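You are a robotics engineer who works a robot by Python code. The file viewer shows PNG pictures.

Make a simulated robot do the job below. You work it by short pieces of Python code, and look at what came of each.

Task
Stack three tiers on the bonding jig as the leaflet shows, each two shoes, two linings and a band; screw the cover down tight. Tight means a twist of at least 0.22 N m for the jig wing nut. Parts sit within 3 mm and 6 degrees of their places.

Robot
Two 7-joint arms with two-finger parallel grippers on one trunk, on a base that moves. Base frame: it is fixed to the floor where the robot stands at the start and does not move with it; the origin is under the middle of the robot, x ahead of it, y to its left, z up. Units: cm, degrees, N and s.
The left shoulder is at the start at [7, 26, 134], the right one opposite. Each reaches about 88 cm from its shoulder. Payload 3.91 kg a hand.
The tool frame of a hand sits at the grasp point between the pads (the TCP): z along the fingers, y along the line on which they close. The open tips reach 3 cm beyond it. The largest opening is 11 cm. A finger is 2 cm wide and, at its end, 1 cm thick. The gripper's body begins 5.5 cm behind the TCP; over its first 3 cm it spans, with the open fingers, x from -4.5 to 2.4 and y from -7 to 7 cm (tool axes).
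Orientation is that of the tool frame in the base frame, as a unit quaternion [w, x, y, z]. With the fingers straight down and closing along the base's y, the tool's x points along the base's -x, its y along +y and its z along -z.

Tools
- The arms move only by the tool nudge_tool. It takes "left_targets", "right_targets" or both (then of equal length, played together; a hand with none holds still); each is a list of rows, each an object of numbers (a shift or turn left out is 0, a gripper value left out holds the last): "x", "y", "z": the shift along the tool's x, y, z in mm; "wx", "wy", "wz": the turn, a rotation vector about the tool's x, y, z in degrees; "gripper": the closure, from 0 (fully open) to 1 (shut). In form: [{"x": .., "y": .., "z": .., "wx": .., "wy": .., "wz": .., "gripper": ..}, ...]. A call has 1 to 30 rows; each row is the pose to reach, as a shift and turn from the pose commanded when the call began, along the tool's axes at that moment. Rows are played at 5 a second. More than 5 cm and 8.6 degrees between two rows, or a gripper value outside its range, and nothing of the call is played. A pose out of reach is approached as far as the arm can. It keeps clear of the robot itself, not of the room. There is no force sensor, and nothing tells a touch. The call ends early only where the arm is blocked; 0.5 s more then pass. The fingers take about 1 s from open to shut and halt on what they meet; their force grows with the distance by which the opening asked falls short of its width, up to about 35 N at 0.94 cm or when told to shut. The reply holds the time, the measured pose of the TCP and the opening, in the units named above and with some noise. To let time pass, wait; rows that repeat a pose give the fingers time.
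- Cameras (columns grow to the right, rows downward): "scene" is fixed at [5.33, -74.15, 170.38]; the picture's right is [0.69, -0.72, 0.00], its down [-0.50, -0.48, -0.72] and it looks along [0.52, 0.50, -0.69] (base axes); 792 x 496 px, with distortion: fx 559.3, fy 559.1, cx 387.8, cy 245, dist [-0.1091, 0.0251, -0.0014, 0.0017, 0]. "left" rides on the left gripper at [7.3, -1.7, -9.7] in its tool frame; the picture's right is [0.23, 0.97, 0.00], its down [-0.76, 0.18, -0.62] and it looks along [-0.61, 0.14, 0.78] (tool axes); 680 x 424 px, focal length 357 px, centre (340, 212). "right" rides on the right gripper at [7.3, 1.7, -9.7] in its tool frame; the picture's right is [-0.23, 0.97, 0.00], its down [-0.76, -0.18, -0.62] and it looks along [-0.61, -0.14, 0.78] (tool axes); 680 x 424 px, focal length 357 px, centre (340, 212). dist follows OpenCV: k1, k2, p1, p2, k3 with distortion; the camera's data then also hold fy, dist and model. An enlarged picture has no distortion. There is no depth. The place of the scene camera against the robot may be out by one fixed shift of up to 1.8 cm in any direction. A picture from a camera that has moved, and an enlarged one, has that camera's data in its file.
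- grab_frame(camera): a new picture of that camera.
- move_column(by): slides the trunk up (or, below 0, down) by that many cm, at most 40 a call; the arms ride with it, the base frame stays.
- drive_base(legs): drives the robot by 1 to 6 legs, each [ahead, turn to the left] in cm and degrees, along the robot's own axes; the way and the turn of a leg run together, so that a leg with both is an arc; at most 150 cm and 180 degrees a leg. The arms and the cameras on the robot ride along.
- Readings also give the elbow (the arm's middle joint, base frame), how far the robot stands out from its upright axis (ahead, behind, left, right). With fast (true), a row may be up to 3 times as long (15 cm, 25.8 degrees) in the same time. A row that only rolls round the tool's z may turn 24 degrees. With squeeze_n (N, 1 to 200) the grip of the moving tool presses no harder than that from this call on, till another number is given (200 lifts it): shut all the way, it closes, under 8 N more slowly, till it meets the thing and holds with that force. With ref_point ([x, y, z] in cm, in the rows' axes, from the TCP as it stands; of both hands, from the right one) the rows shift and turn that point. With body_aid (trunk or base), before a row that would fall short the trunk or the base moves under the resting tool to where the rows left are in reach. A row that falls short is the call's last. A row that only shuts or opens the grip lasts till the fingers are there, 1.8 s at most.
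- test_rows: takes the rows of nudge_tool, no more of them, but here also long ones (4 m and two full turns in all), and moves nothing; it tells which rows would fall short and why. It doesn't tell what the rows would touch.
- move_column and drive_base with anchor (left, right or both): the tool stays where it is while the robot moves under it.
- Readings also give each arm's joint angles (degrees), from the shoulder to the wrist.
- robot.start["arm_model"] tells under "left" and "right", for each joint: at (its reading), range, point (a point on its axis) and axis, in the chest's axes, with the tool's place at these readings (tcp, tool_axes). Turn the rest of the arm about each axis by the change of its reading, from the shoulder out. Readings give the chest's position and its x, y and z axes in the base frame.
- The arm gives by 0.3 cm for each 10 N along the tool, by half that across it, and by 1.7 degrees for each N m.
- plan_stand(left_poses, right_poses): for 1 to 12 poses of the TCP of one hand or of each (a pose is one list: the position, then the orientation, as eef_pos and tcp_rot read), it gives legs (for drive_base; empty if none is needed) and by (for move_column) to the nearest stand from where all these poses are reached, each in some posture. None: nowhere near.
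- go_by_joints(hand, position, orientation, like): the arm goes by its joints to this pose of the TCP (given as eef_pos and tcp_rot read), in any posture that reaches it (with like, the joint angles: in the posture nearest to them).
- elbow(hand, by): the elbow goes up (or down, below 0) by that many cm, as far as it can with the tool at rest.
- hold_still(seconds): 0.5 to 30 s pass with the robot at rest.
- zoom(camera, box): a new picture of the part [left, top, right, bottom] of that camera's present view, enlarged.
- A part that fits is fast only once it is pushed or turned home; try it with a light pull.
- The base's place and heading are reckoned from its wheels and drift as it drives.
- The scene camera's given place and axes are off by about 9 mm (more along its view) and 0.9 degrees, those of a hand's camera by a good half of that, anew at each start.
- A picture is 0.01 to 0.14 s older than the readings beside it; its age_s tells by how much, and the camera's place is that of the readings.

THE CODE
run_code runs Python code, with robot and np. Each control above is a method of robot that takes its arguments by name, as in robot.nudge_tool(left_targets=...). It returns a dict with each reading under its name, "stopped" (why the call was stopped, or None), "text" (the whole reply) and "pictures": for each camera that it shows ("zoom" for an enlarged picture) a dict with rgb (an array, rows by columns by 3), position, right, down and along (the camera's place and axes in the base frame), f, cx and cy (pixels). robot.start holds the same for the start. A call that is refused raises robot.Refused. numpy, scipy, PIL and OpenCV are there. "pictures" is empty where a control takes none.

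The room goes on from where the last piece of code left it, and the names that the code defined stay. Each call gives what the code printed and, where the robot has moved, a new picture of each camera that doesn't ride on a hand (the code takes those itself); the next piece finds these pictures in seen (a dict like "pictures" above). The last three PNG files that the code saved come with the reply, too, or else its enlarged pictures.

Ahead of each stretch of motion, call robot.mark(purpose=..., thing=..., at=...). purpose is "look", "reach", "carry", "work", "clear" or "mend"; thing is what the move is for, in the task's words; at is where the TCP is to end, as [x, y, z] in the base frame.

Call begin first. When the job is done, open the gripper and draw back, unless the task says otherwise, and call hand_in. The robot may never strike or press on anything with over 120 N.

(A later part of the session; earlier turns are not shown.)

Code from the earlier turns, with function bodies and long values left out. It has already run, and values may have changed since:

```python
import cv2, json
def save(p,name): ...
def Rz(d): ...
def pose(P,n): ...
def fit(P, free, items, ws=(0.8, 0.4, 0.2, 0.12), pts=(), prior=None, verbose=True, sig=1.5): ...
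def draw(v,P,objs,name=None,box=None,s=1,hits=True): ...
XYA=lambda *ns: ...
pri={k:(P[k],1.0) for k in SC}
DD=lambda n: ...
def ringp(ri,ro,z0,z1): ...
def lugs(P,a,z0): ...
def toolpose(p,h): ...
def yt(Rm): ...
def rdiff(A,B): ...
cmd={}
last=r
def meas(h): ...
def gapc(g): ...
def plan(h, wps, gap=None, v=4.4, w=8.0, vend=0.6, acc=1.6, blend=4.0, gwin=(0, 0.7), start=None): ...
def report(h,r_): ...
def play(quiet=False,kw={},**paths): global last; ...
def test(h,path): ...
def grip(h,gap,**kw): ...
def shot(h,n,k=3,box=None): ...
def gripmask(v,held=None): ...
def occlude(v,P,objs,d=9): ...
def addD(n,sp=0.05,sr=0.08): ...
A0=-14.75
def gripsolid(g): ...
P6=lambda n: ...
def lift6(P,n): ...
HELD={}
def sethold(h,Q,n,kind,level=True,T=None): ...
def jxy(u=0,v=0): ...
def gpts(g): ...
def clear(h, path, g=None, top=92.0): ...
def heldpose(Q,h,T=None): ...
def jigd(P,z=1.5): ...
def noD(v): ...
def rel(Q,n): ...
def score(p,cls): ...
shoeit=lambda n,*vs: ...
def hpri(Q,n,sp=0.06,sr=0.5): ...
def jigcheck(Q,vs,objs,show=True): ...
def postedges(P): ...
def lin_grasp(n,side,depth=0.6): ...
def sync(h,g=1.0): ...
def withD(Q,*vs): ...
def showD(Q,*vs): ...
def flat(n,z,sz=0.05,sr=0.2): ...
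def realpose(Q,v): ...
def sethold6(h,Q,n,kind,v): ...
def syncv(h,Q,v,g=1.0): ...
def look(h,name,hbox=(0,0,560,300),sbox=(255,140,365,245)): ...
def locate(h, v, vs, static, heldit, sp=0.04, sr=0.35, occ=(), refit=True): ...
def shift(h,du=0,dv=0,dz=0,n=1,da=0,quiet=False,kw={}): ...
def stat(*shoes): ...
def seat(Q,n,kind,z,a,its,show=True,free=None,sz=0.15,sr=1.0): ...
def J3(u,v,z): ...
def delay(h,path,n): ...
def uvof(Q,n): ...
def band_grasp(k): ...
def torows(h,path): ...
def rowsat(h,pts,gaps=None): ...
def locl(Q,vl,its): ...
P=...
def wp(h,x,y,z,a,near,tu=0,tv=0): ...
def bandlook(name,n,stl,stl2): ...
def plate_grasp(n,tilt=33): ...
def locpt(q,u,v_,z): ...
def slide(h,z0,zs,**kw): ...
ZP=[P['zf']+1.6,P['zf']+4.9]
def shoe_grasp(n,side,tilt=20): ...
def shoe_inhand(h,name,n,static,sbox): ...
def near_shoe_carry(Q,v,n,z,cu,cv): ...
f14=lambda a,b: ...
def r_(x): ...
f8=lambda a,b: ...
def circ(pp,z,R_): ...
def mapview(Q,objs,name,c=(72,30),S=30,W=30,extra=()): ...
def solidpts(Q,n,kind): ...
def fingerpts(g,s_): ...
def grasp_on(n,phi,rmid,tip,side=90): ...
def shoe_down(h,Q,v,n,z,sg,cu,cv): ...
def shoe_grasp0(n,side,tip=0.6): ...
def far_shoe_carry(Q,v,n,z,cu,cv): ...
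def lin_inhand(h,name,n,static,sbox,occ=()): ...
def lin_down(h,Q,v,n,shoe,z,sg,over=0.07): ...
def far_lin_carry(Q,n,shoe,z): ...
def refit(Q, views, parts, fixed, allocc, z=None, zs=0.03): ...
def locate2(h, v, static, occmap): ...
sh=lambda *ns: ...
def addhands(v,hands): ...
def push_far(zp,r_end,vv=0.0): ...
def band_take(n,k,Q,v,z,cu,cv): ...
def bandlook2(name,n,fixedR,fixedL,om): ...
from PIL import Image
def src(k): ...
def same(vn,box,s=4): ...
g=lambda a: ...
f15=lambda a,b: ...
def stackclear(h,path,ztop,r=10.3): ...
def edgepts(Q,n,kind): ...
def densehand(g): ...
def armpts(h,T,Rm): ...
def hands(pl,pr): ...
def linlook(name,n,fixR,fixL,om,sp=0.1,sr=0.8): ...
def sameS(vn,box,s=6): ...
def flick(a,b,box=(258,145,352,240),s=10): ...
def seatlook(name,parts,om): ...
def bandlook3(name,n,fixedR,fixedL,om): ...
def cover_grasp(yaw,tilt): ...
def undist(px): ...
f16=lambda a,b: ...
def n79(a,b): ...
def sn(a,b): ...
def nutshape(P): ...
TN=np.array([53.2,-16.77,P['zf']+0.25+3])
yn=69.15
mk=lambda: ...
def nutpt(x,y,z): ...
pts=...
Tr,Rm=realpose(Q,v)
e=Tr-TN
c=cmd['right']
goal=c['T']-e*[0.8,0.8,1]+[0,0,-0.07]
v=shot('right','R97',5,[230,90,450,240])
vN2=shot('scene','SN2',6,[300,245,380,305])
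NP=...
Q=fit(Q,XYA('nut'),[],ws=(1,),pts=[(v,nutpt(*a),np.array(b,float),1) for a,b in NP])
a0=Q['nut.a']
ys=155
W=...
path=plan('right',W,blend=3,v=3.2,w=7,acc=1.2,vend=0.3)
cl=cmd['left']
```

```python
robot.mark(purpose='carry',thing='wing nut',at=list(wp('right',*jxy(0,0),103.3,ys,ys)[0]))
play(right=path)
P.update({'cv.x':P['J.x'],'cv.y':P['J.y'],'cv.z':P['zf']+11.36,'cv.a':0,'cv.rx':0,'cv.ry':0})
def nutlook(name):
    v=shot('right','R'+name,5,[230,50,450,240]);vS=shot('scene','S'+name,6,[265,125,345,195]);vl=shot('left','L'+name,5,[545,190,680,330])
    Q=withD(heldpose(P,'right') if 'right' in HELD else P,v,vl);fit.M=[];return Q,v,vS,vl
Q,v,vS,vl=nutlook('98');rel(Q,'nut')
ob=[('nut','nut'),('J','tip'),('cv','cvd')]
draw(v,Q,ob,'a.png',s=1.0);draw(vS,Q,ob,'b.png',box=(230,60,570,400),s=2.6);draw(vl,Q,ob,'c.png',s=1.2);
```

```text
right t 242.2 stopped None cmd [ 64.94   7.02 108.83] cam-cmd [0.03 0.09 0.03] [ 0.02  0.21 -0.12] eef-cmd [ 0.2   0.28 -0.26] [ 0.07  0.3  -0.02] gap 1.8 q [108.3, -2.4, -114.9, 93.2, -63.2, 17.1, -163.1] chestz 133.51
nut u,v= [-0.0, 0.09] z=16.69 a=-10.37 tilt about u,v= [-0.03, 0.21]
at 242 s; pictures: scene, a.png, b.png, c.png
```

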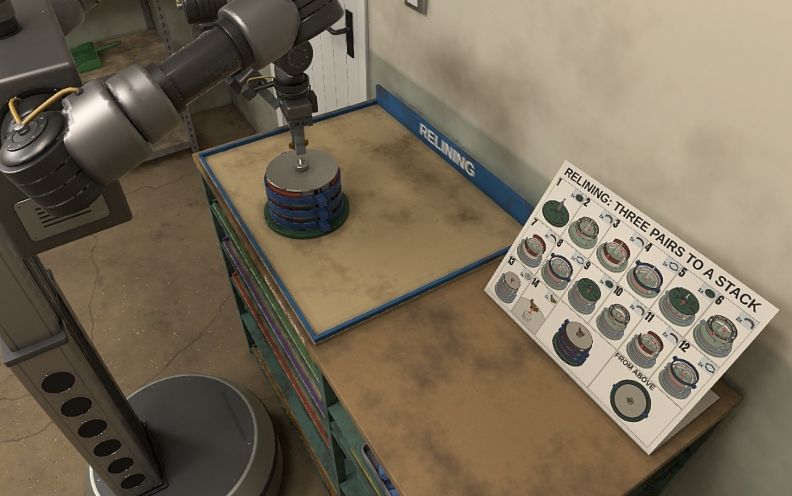

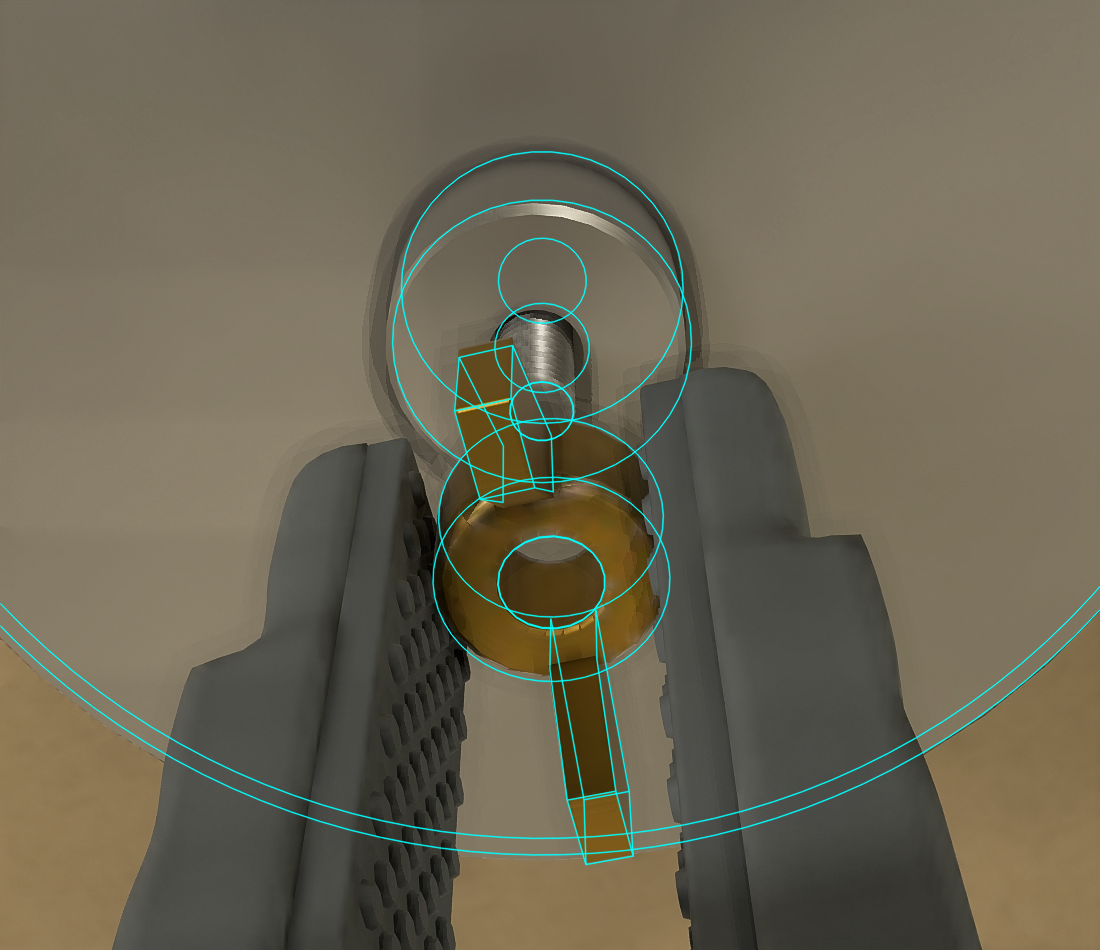

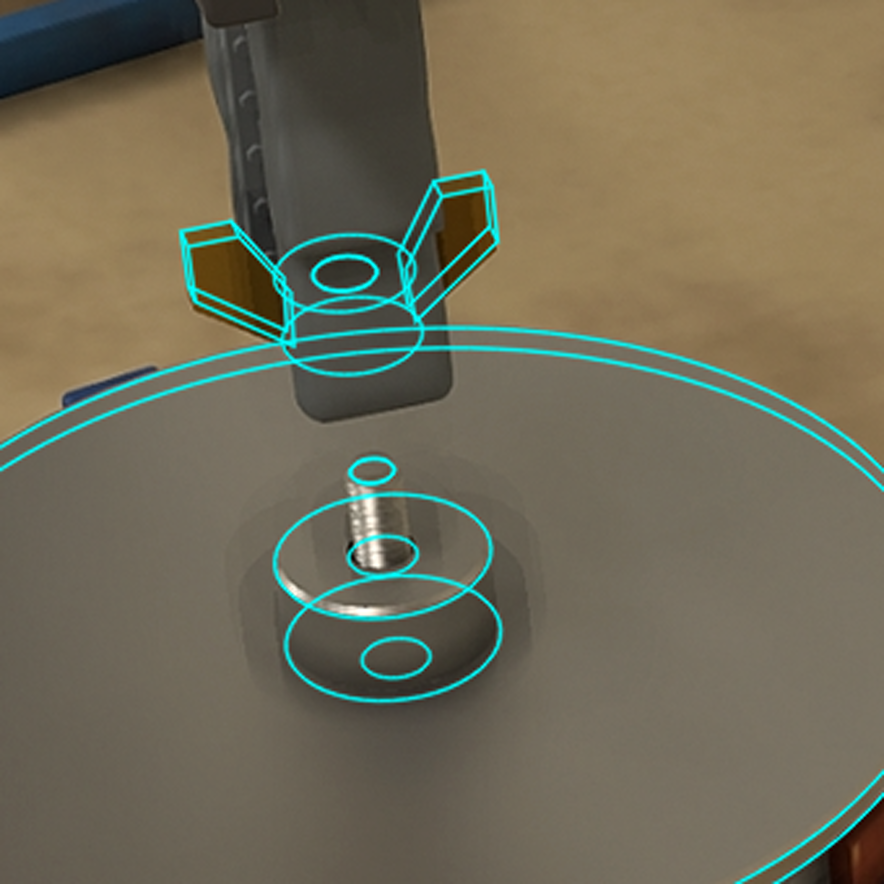

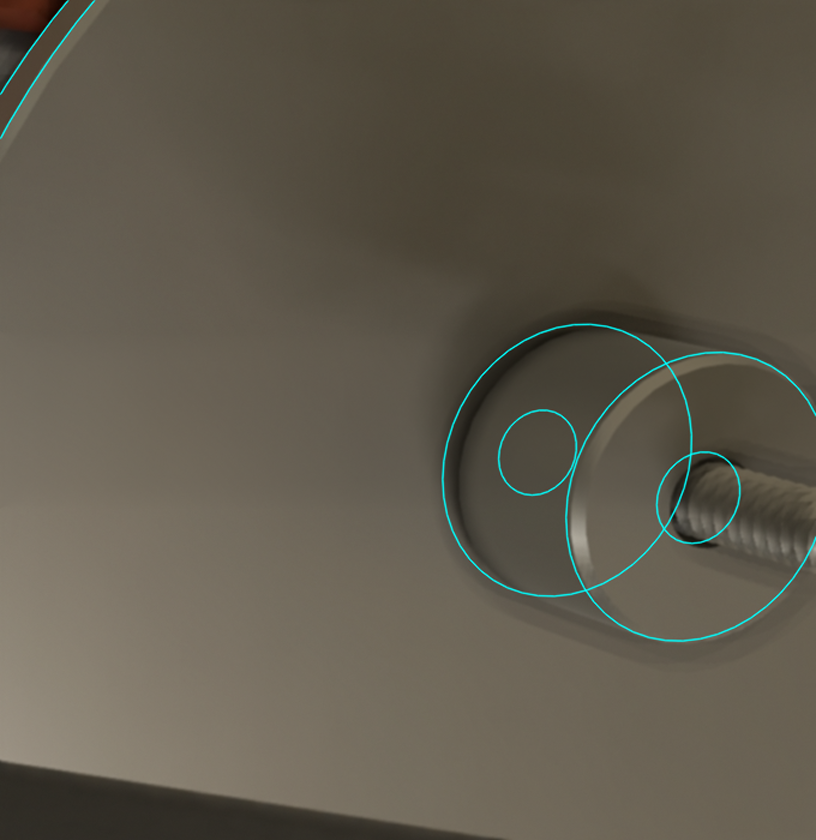

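```python
T0=cmd['right']['T'].copy();d=Rz(A0)@[0.01,-0.13,0];z0=Q['nut.z']-0.08
play(right=rowsat('right',[T0+d+[0,0,z_-z0] for z_ in(105.1,104.4,103.9,103.6,103.35)]))
Q,v,vS,vl=nutlook('99');rel(Q,'nut')
draw(v,Q,ob,'a.png',s=1.0);draw(vS,Q,ob,'b.png',box=(230,60,570,400),s=2.6);draw(vl,Q,[],'c.png',s=1.0);
```

```text
right t 243.5 stopped None cmd [ 64.92   6.89 106.53] cam-cmd [ 0.    0.01 -0.17] [ 0.13  0.36 -0.15] eef-cmd [ 0.16  0.2  -0.37] [ 0.18  0.28 -0.13] gap 1.8 q [106.6, -3.1, -117.5, 92.8, -60.7, 15.5, -162.8] chestz 133.47
nut u,v= [-0.013, -0.119] z=14.18 a=-10.40 tilt about u,v= [0.04, 0.38]
at 243 s; pictures: scene, a.png, b.png, c.png
```

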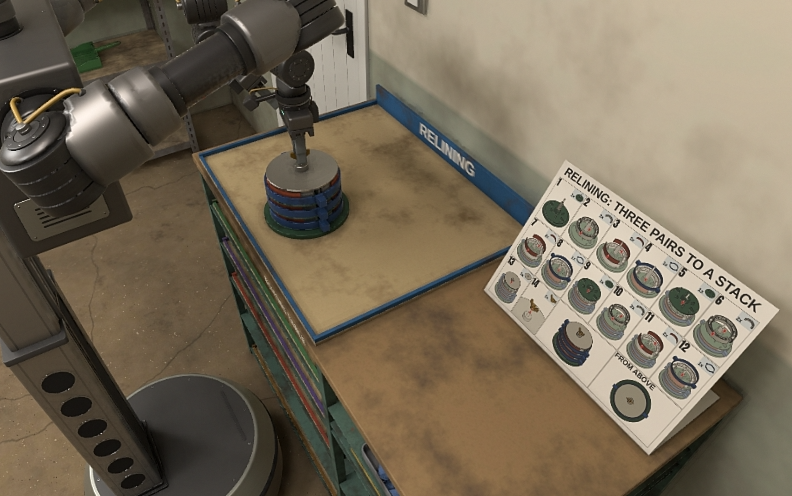

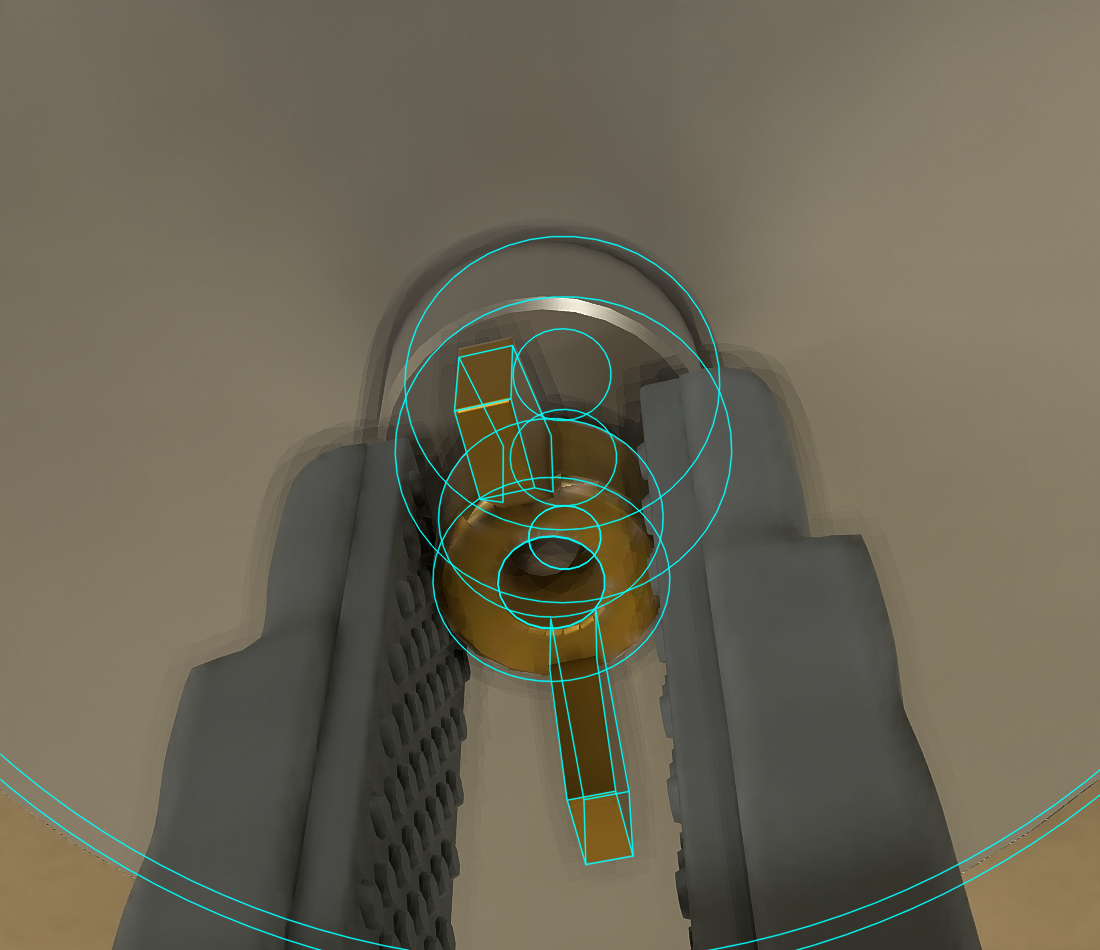

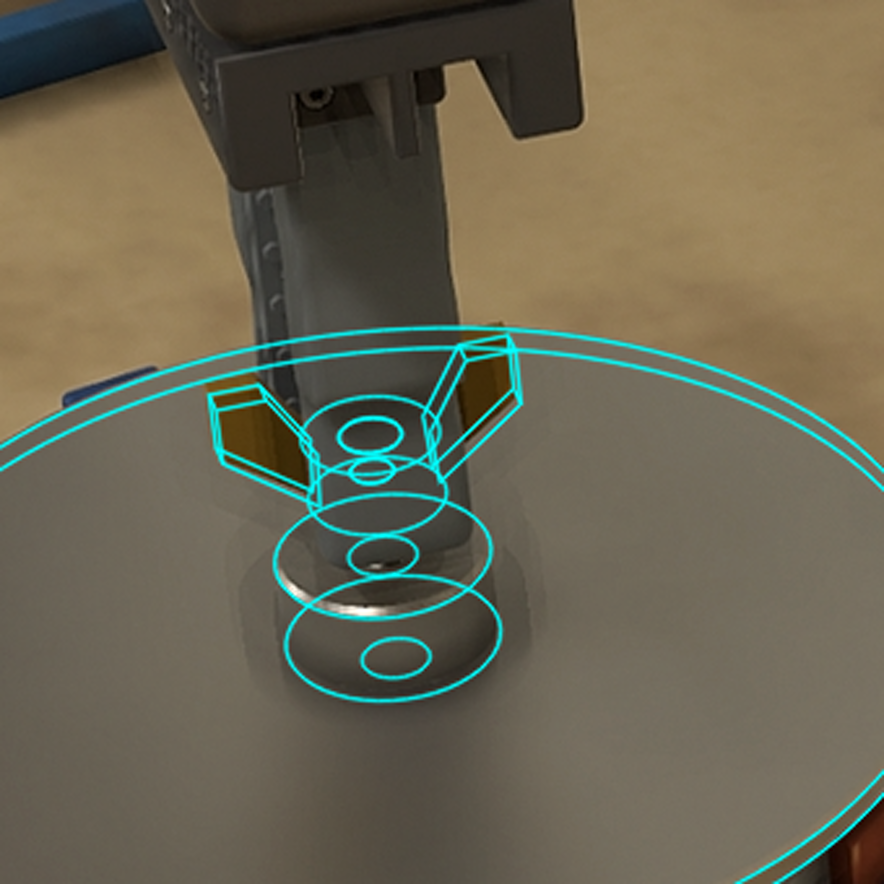

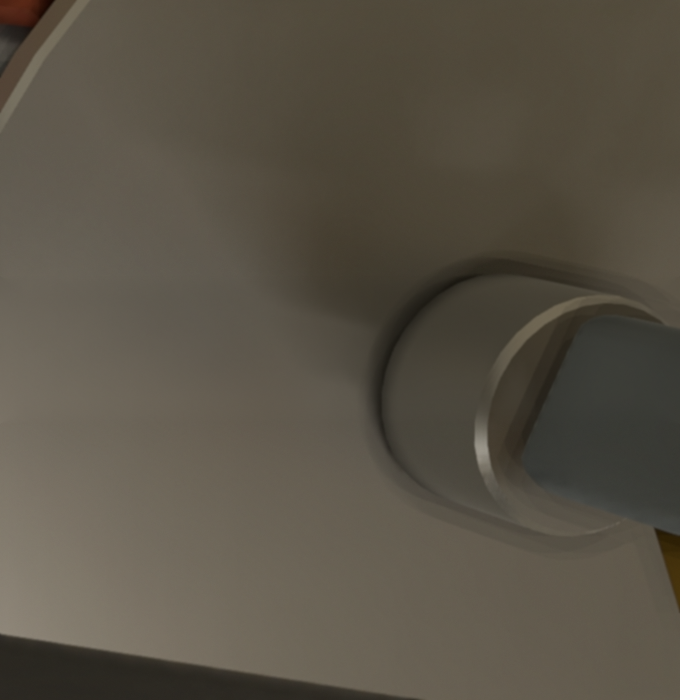

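```python
def zinfo():
    c=cmd['right'];T,Rm=meas('right');print('cmd z %.2f  cam-cmd'%c['T'][2],T-c['T'],'eef-cmd',np.array(last['right_eef_pos'])-c['T'] if 'right_eef_pos' in last else '')
play(right=rowsat('right',[T0+d+[0,0,z_-z0] for z_ in(103.1,102.9)]))
Q,v,vS,vl=nutlook('100');rel(Q,'nut')
def sbs(names,box=(283,135,321,178),s=14): save(np.hstack([sameS(n,box,s) for n in names]),'b.png')
draw(v,Q,[('nut','nut')],'a.png',box=(300,200,800,900),s=1.3);sbs(['S99','S100']);save(np.hstack([same(n,(570,215,680,320),5) for n in('L99','L100')]),'c.png')
```

```text
right t 244.3 stopped None cmd [ 64.92   6.89 106.08] cam-cmd [0.12 0.09 0.03] [ 0.03  0.19 -0.17] eef-cmd [ 0.17  0.15 -0.22] [ 0.18  0.28 -0.13] gap 1.8 q [106.2, -3.1, -117.7, 92.7, -60.5, 15.1, -162.9] chestz 133.47
nut u,v= [0.091, -0.015] z=13.93 a=-10.42 tilt about u,v= [-0.02, 0.19]
at 244 s; pictures: scene, a.png, b.png, c.png
```

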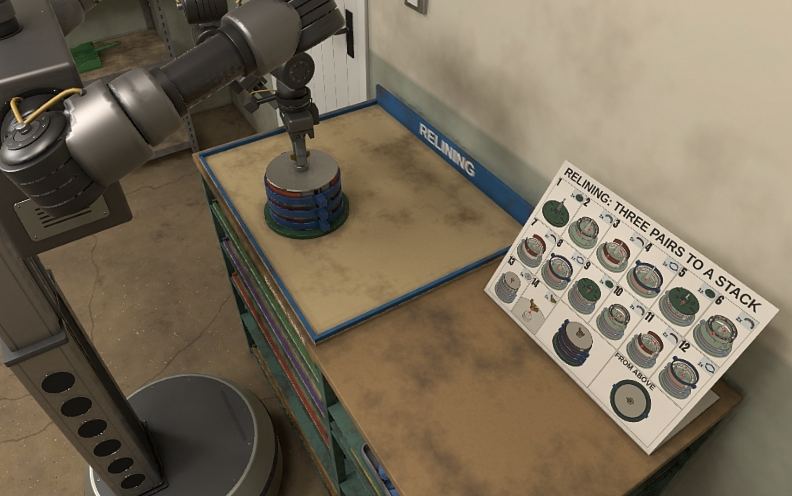

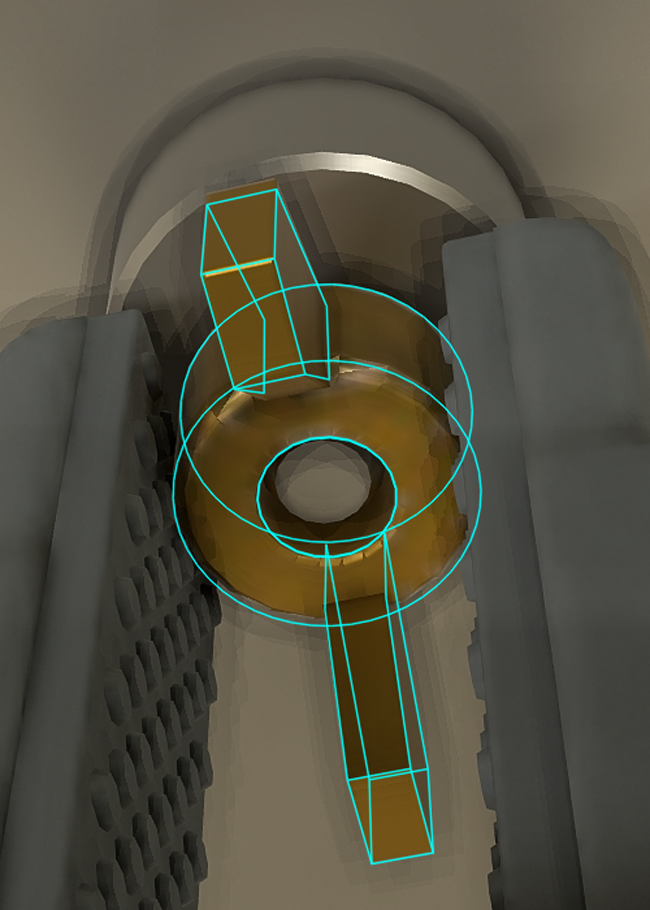

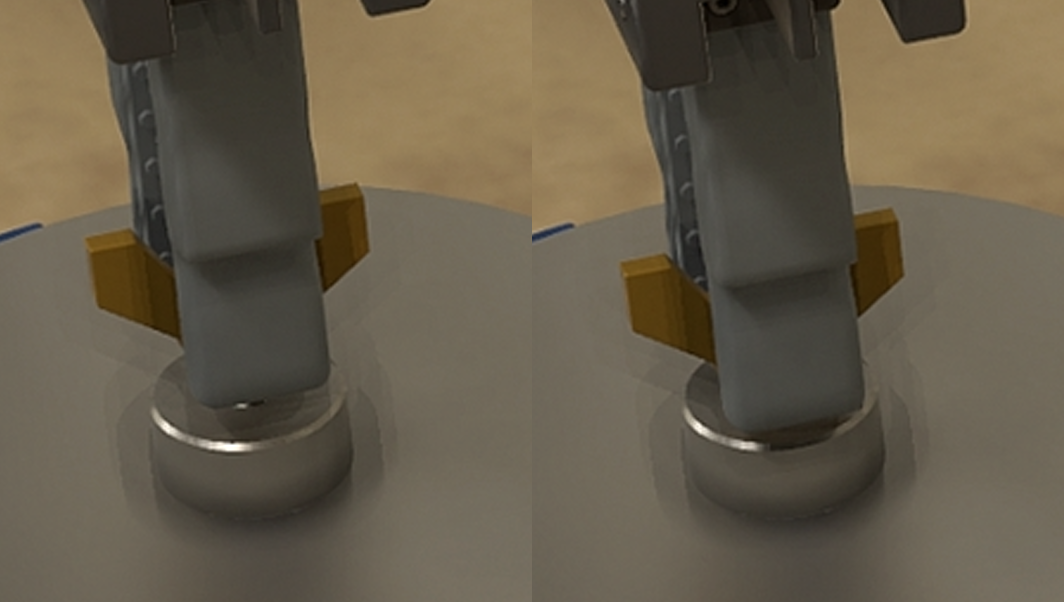

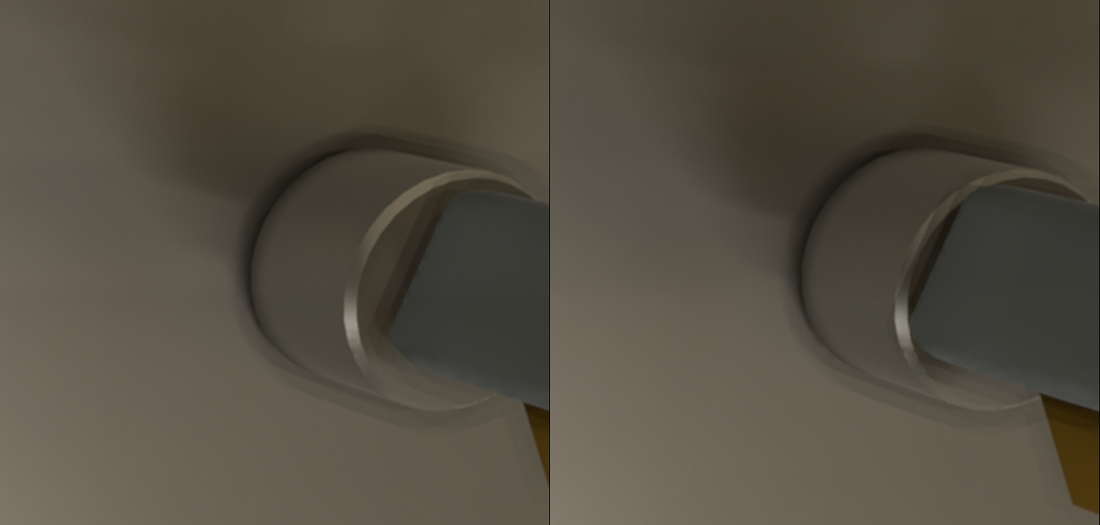

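```python
play(right=rowsat('right',[T0+d+[0,0,z_-z0] for z_ in(102.65,102.45,102.3)]))
Q,v,vS,vl=nutlook('101');rel(Q,'nut')
draw(v,Q,[('nut','nut')],'a.png',box=(300,200,800,900),s=1.3);sbs(['S100','S101'])
```

```text
right t 245.1 stopped None cmd [ 64.92   6.89 105.48] cam-cmd [-0.05  0.04  0.57] [ 0.    0.21 -0.19] eef-cmd [0.09 0.2  0.43] [ 0.04  0.19 -0.13] gap 1.8 q [106.0, -3.2, -117.9, 92.4, -60.5, 15.0, -163.0] chestz 133.54
nut u,v= [-0.058, -0.104] z=13.87 a=-10.44 tilt about u,v= [-0.05, 0.2]
at 245 s; pictures: scene, a.png, b.png
```

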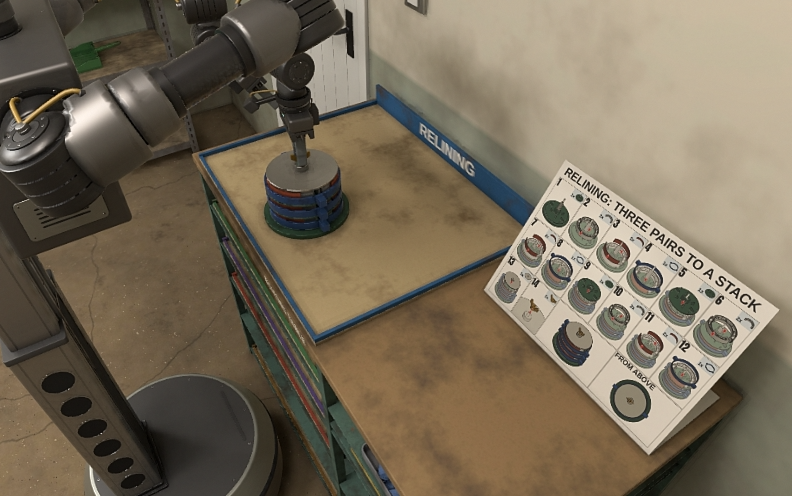

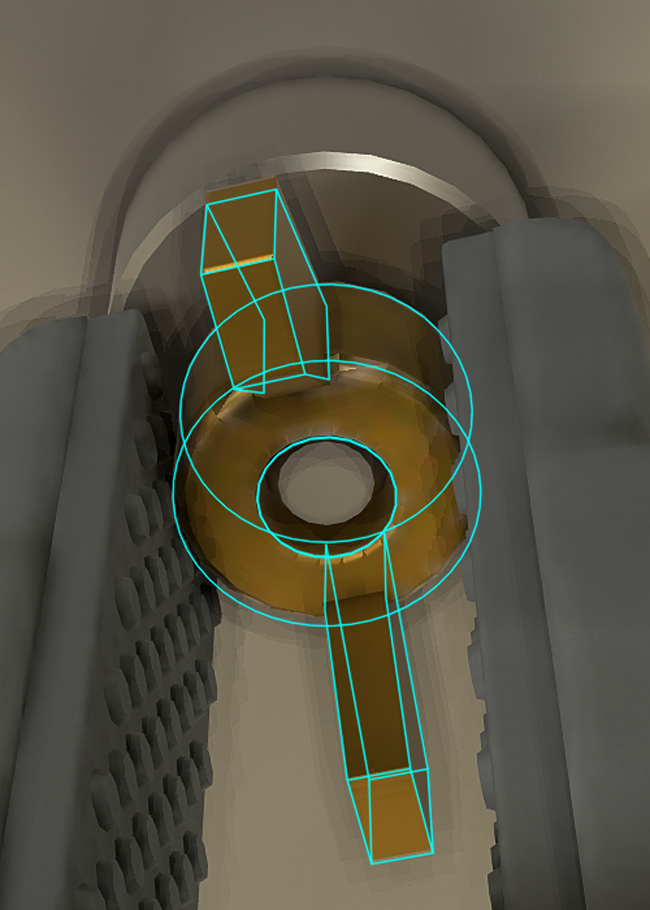

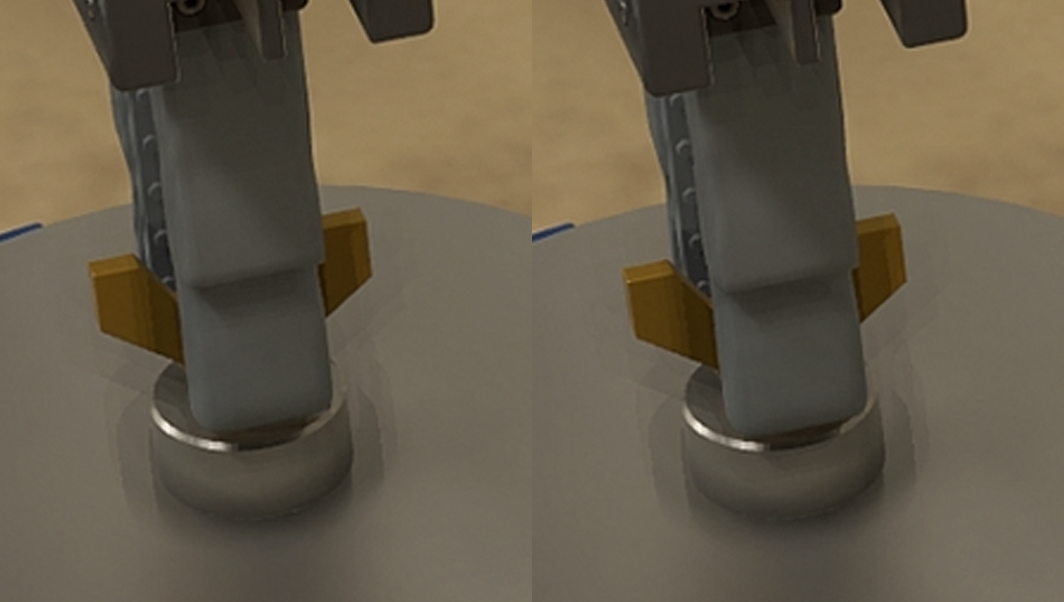

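```python
def roll(h,angs,gap=None,quiet=False):
    c=cmd[h];rows=[{'wz':float(a)} for a in angs]
    global last
    r_=robot.nudge_tool(**{h+'_targets':rows});last=r_
    cmd[h]=dict(T=c['T'],R=c['R']@Rz(angs[-1]),yaw=c['yaw']-angs[-1])
    if r_['stopped']:print('STOPPED',r_['text'])
    if not quiet:report(h,r_)
    return r_
robot.mark(purpose='work',thing='wing nut',at=list(cmd['right']['T']))
roll('right',[8,24,44,64,84,104,124,144,160,170])
Q,v,vS,vl=nutlook('102');rel(Q,'nut')
draw(v,Q,[('nut','nut')],'a.png',box=(300,200,800,900),s=1.3);sbs(['S101','S102'])
```

```text
right t 247.6 stopped None cmd [ 64.92   6.89 105.48] cam-cmd [-0.01  0.07  0.38] [ 0.08 -0.16 -0.2 ] eef-cmd [0.1  0.05 0.24] [-0.01 -0.02 -0.12] gap 1.8 q [101.9, -1.5, -111.6, 91.4, -67.6, 11.3, 4.3] chestz 133.63
nut u,v= [-0.143, -0.022] z=13.68 a=-0.45 tilt about u,v= [0.34, -0.04]
at 248 s; pictures: scene, a.png, b.png
```

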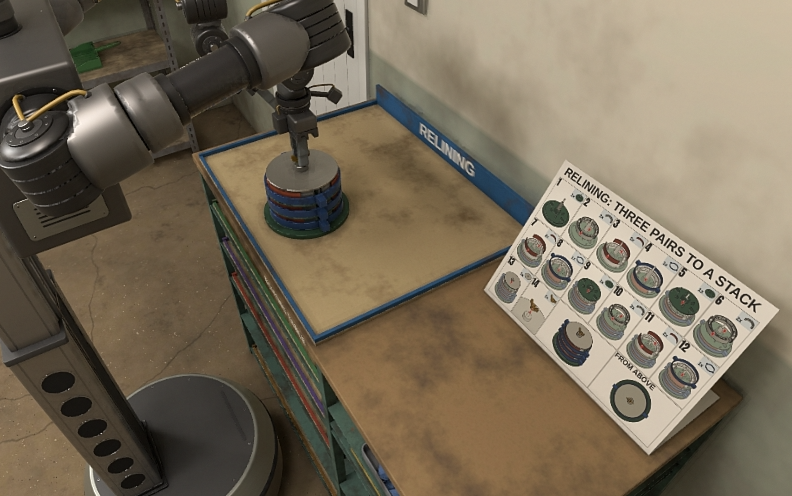

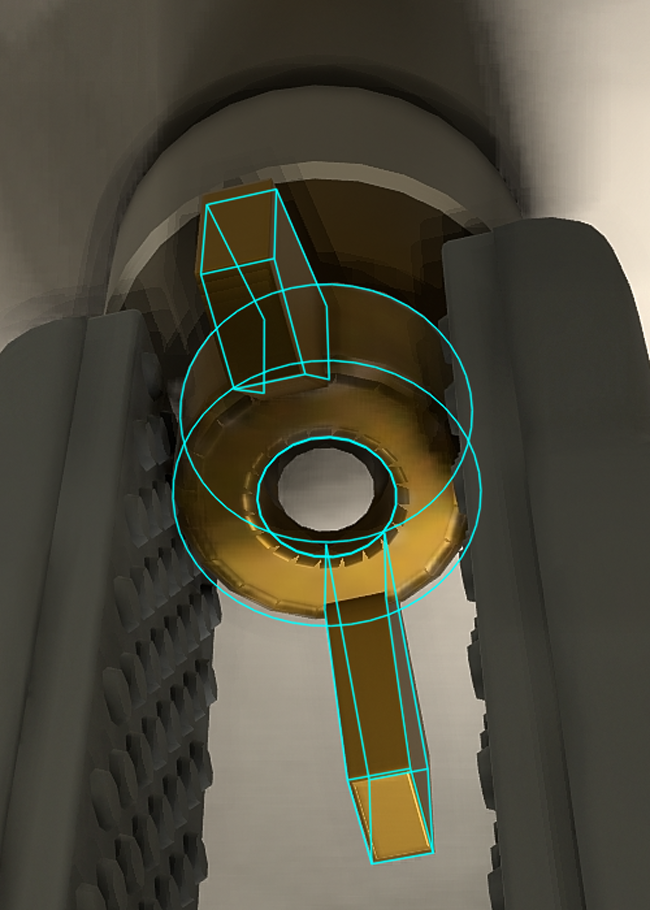

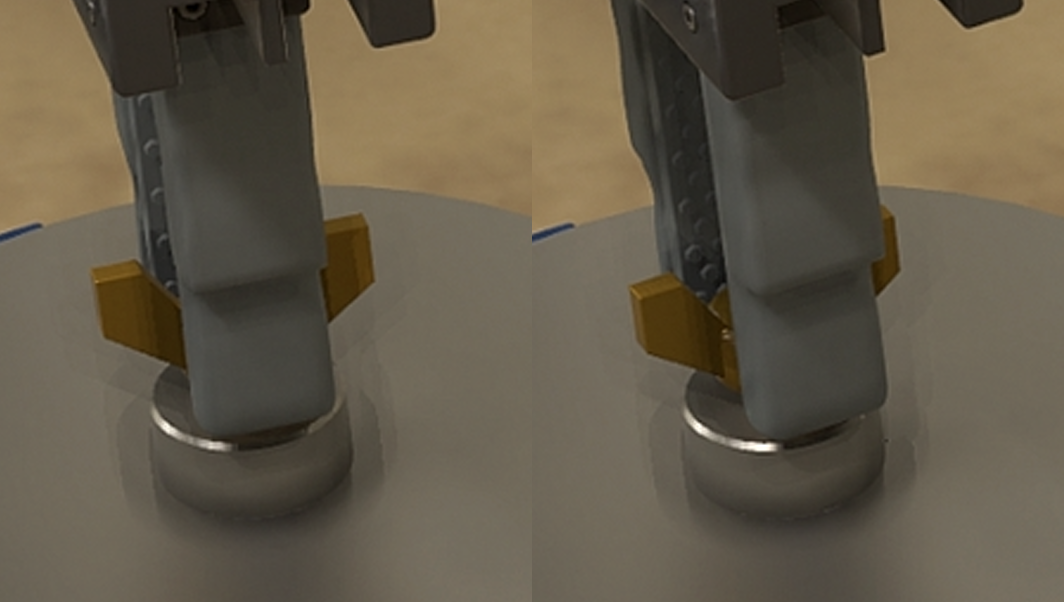

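```python
roll('right',[10,30,52,74,96,118,140,157,165])
Q,v,vS,vl=nutlook('103');rel(Q,'nut')
def tipcrop(n): return np.clip(same(n,(318,145,362,185),10)*1.3,0,255).astype(np.uint8)
save(np.hstack([tipcrop(n) for n in('R101','R102','R103')]),'a.png');sbs(['S101','S102','S103'])
```

```text
right t 249.7 stopped None cmd [ 64.92   6.89 105.48] cam-cmd [-0.02  0.02  0.33] [-0.18 -0.2   0.23] eef-cmd [0.16 0.07 0.22] [-0.12 -0.12  0.28] gap 1.8 q [98.5, -0.6, -106.1, 90.2, -73.8, 8.4, 166.8] chestz 133.53
nut u,v= [0.001, -0.088] z=13.63 a=14.98 tilt about u,v= [-0.1, -0.28]
at 250 s; pictures: scene, a.png, b.png
```

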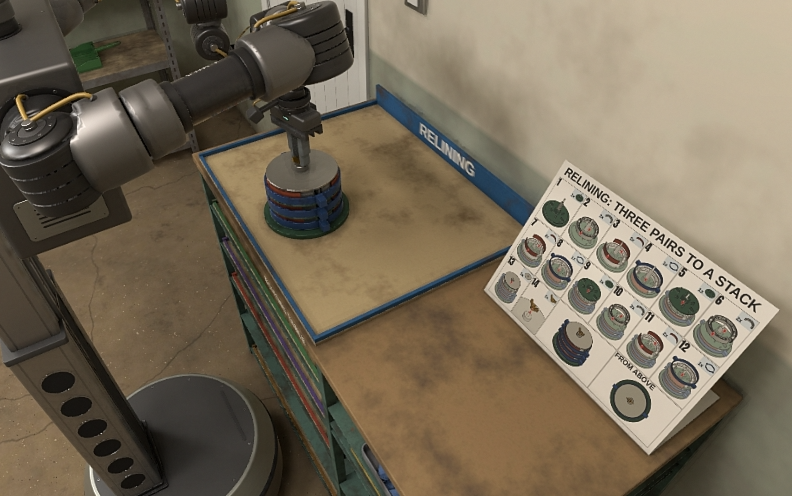

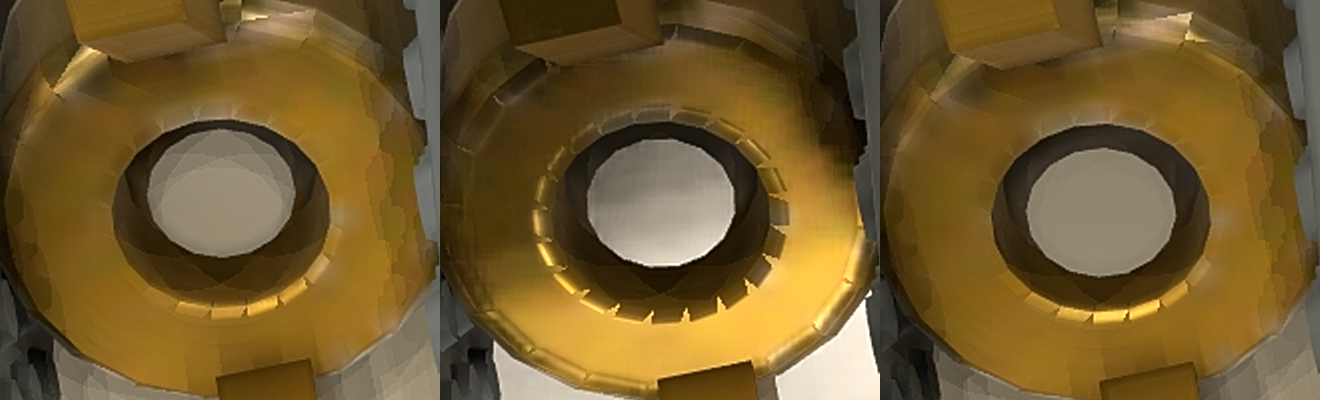

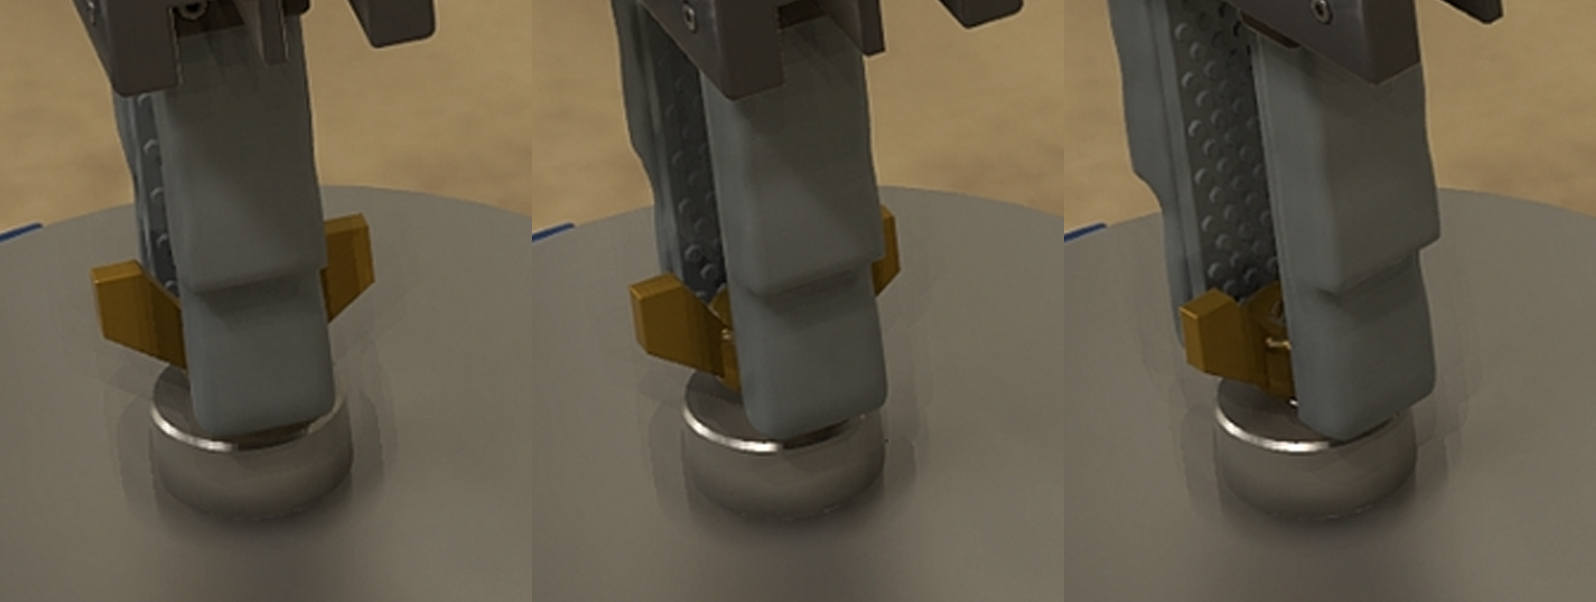

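```python
def ramp(total,vmax=23.0,a=(10,19)):
    s=np.sign(total);A=abs(total)
    if A<=2*sum(a):
        n=max(2,int(np.ceil(A/12)));return list(s*A*np.arange(1,n+1)/n)
    n=int(np.ceil((A-2*sum(a))/vmax));st=list(a)+[(A-2*sum(a))/n]*n+list(a[::-1]);return list(s*np.cumsum(st))
print(robot.test_rows(right_targets=[{'wz':float(a)} for a in ramp(-348)])['text'])
robot.mark(purpose='work',thing='wing nut',at=list(cmd['right']['T']))
grip('right',5.0);HELD.pop('right')
roll('right',ramp(-348))
Q,v,vS,vl=nutlook('104')
draw(v,Q,[('J','tip'),('cv','cvd')],'a.png',s=1.0);sbs(['S103','S104']);draw(vl,Q,[],'c.png',s=1.0);
```

```text
every row is in reach
right t 250.9 stopped None cmd [ 64.92   6.89 105.48] cam-cmd [0.04 0.1  0.03] [-0.13 -0.11 -0.28] eef-cmd [-0.04  0.14 -0.26] [-0.12 -0.12 -0.18] gap 5.01 q [98.1, -0.7, -106.3, 90.2, -73.6, 8.0, 167.4] chestz 133.52
right t 254.9 stopped None cmd [ 64.92   6.89 105.48] cam-cmd [ 0.02 -0.01  0.06] [-0.24  0.01  0.17] eef-cmd [ 0.01  0.17 -0.31] [-0.12 -0.01  0.34] gap 5.01 q [113.5, -8.6, -132.0, 94.8, -43.1, 19.8, -169.1] chestz 133.48
at 255 s; pictures: scene, a.png, b.png, c.png
```

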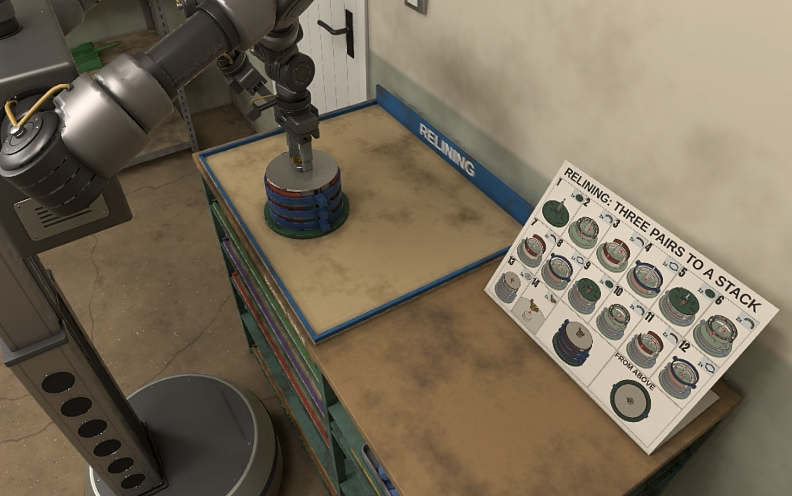

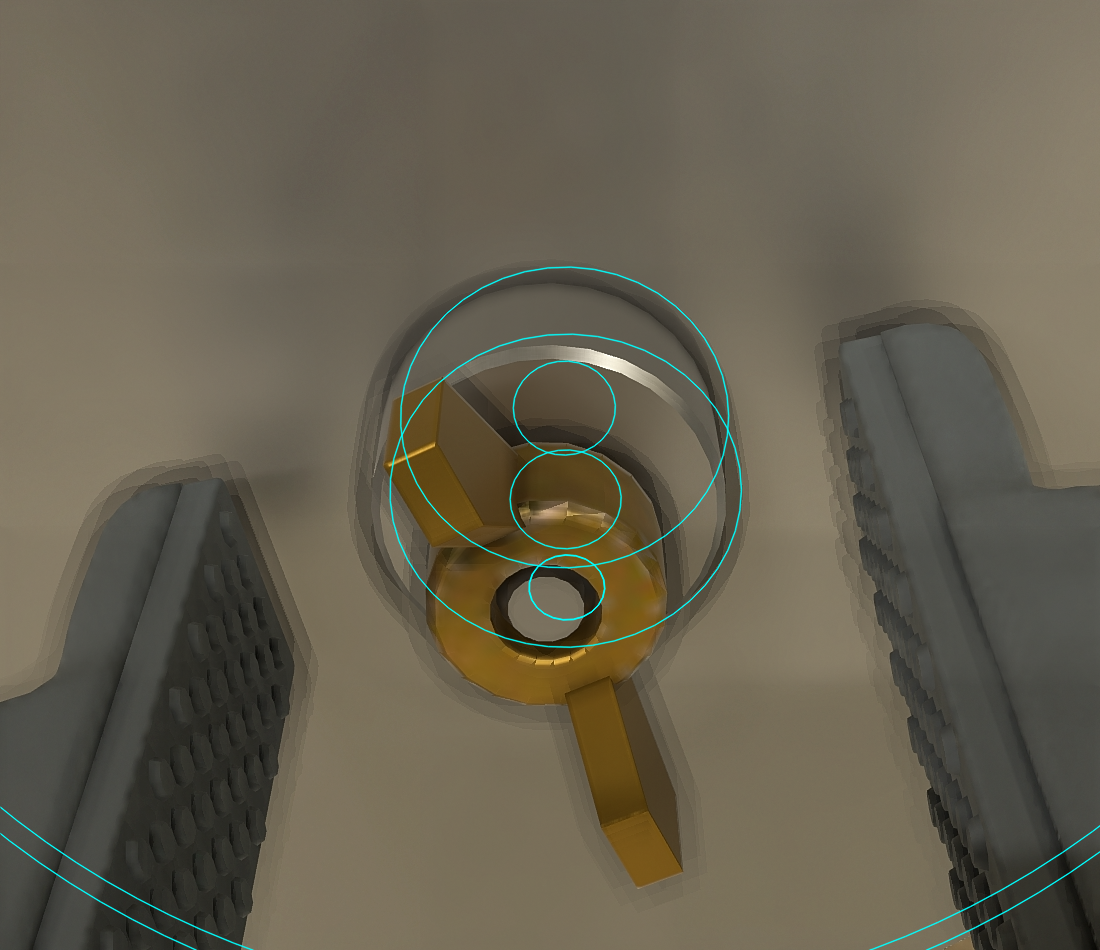

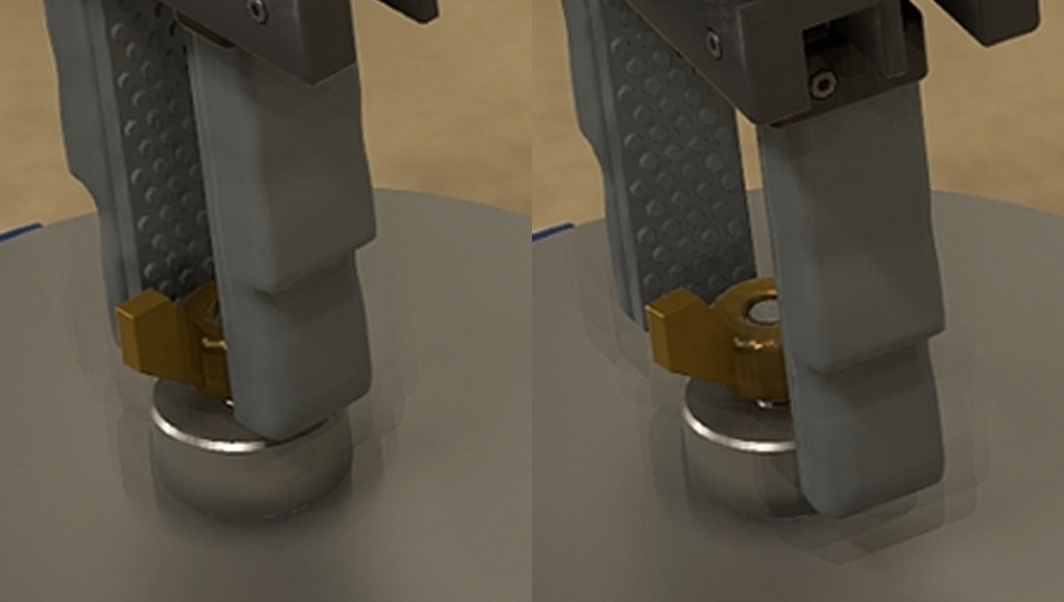

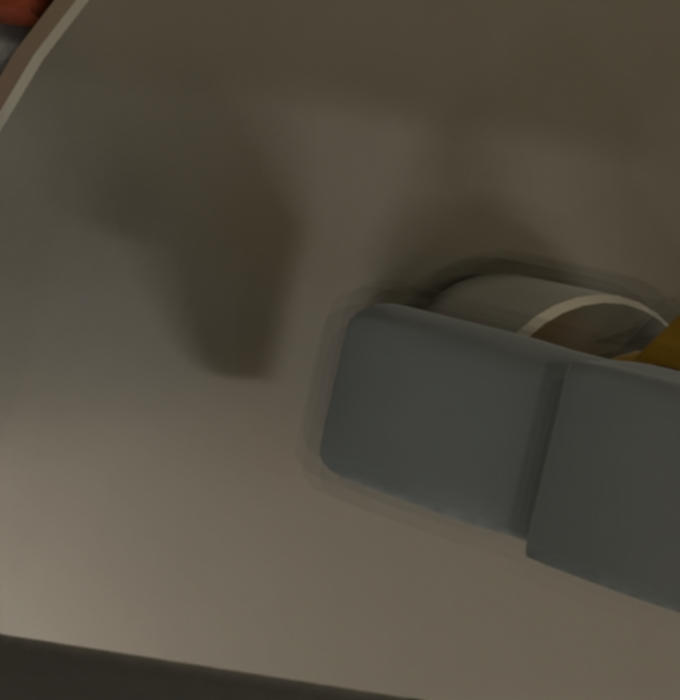

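```python
P['nut.x'],P['nut.y']=P['J.x'],P['J.y'];P['nut.z']=P['zf']+13.6;P['nut.a']=180.;P['nut.rx']=P['nut.ry']=0
def jpt(z): return lambda Q:np.array([[Q['J.x'],Q['J.y'],Q['zf']+z]])
Q=withD(P,v)
pts=[(v,nutpt(2.1,0.2,2.02),np.array([386,468.]),1),(v,nutpt(2.1,-0.2,2.02),np.array([436,446.]),1),(v,nutpt(-2.1,0.2,2.02),np.array([637,887.]),1),(v,nutpt(-2.1,-0.2,2.02),np.array([682,871.]),1),(v,jpt(14.52),np.array([546,608.]),0.5)]
Q=fit(Q,DD(v['n'])[:3]+['nut.z','nut.a'],[],ws=(1,),pts=pts,prior=pri);rel(Q,'nut');T,Rm=realpose(Q,v);print('tips',T[2]-3-P['zf'],'tcp uv',Rz(-A0)@(T-[P['J.x'],P['J.y'],0]))
draw(v,Q,[('nut','nut'),('J','tip'),('cv','cvd')],'a.png',box=(300,220,800,900),s=1.6)
big_=dict(vS);p2=dict(vS['p']);s_=4;p2['rgb']=cv2.resize(p2['rgb'],None,fx=s_,fy=s_,interpolation=cv2.INTER_CUBIC);p2['f']*=s_;p2['cx']=(p2['cx']+.5)*s_-.5;p2['cy']=(p2['cy']+.5)*s_-.5;big_['p']=p2
draw(big_,Q,[('nut','nut'),('J','tip'),('cv','cvd')],'b.png',box=(1230,760,1850,1380),s=1.6);
```

```text
pts [[-1.0, 0.8], [0.8, -0.5], [-0.3, 0.0], [-0.1, -0.3], [0.2, -0.1]]
R104.d0=-0.042(0.013), R104.d1=0.196(0.007), R104.d2=-0.112(0.024), nut.z=102.642(0.010), nut.a=180.866(0.108)
nut u,v= [0.0, 0.0] z=13.59 a=15.62 tilt about u,v= [0.0, 0.0]
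tips 13.374467383193405 tcp uv [ -0.12   0.06 105.42]
at 255 s; pictures: a.png, b.png
```

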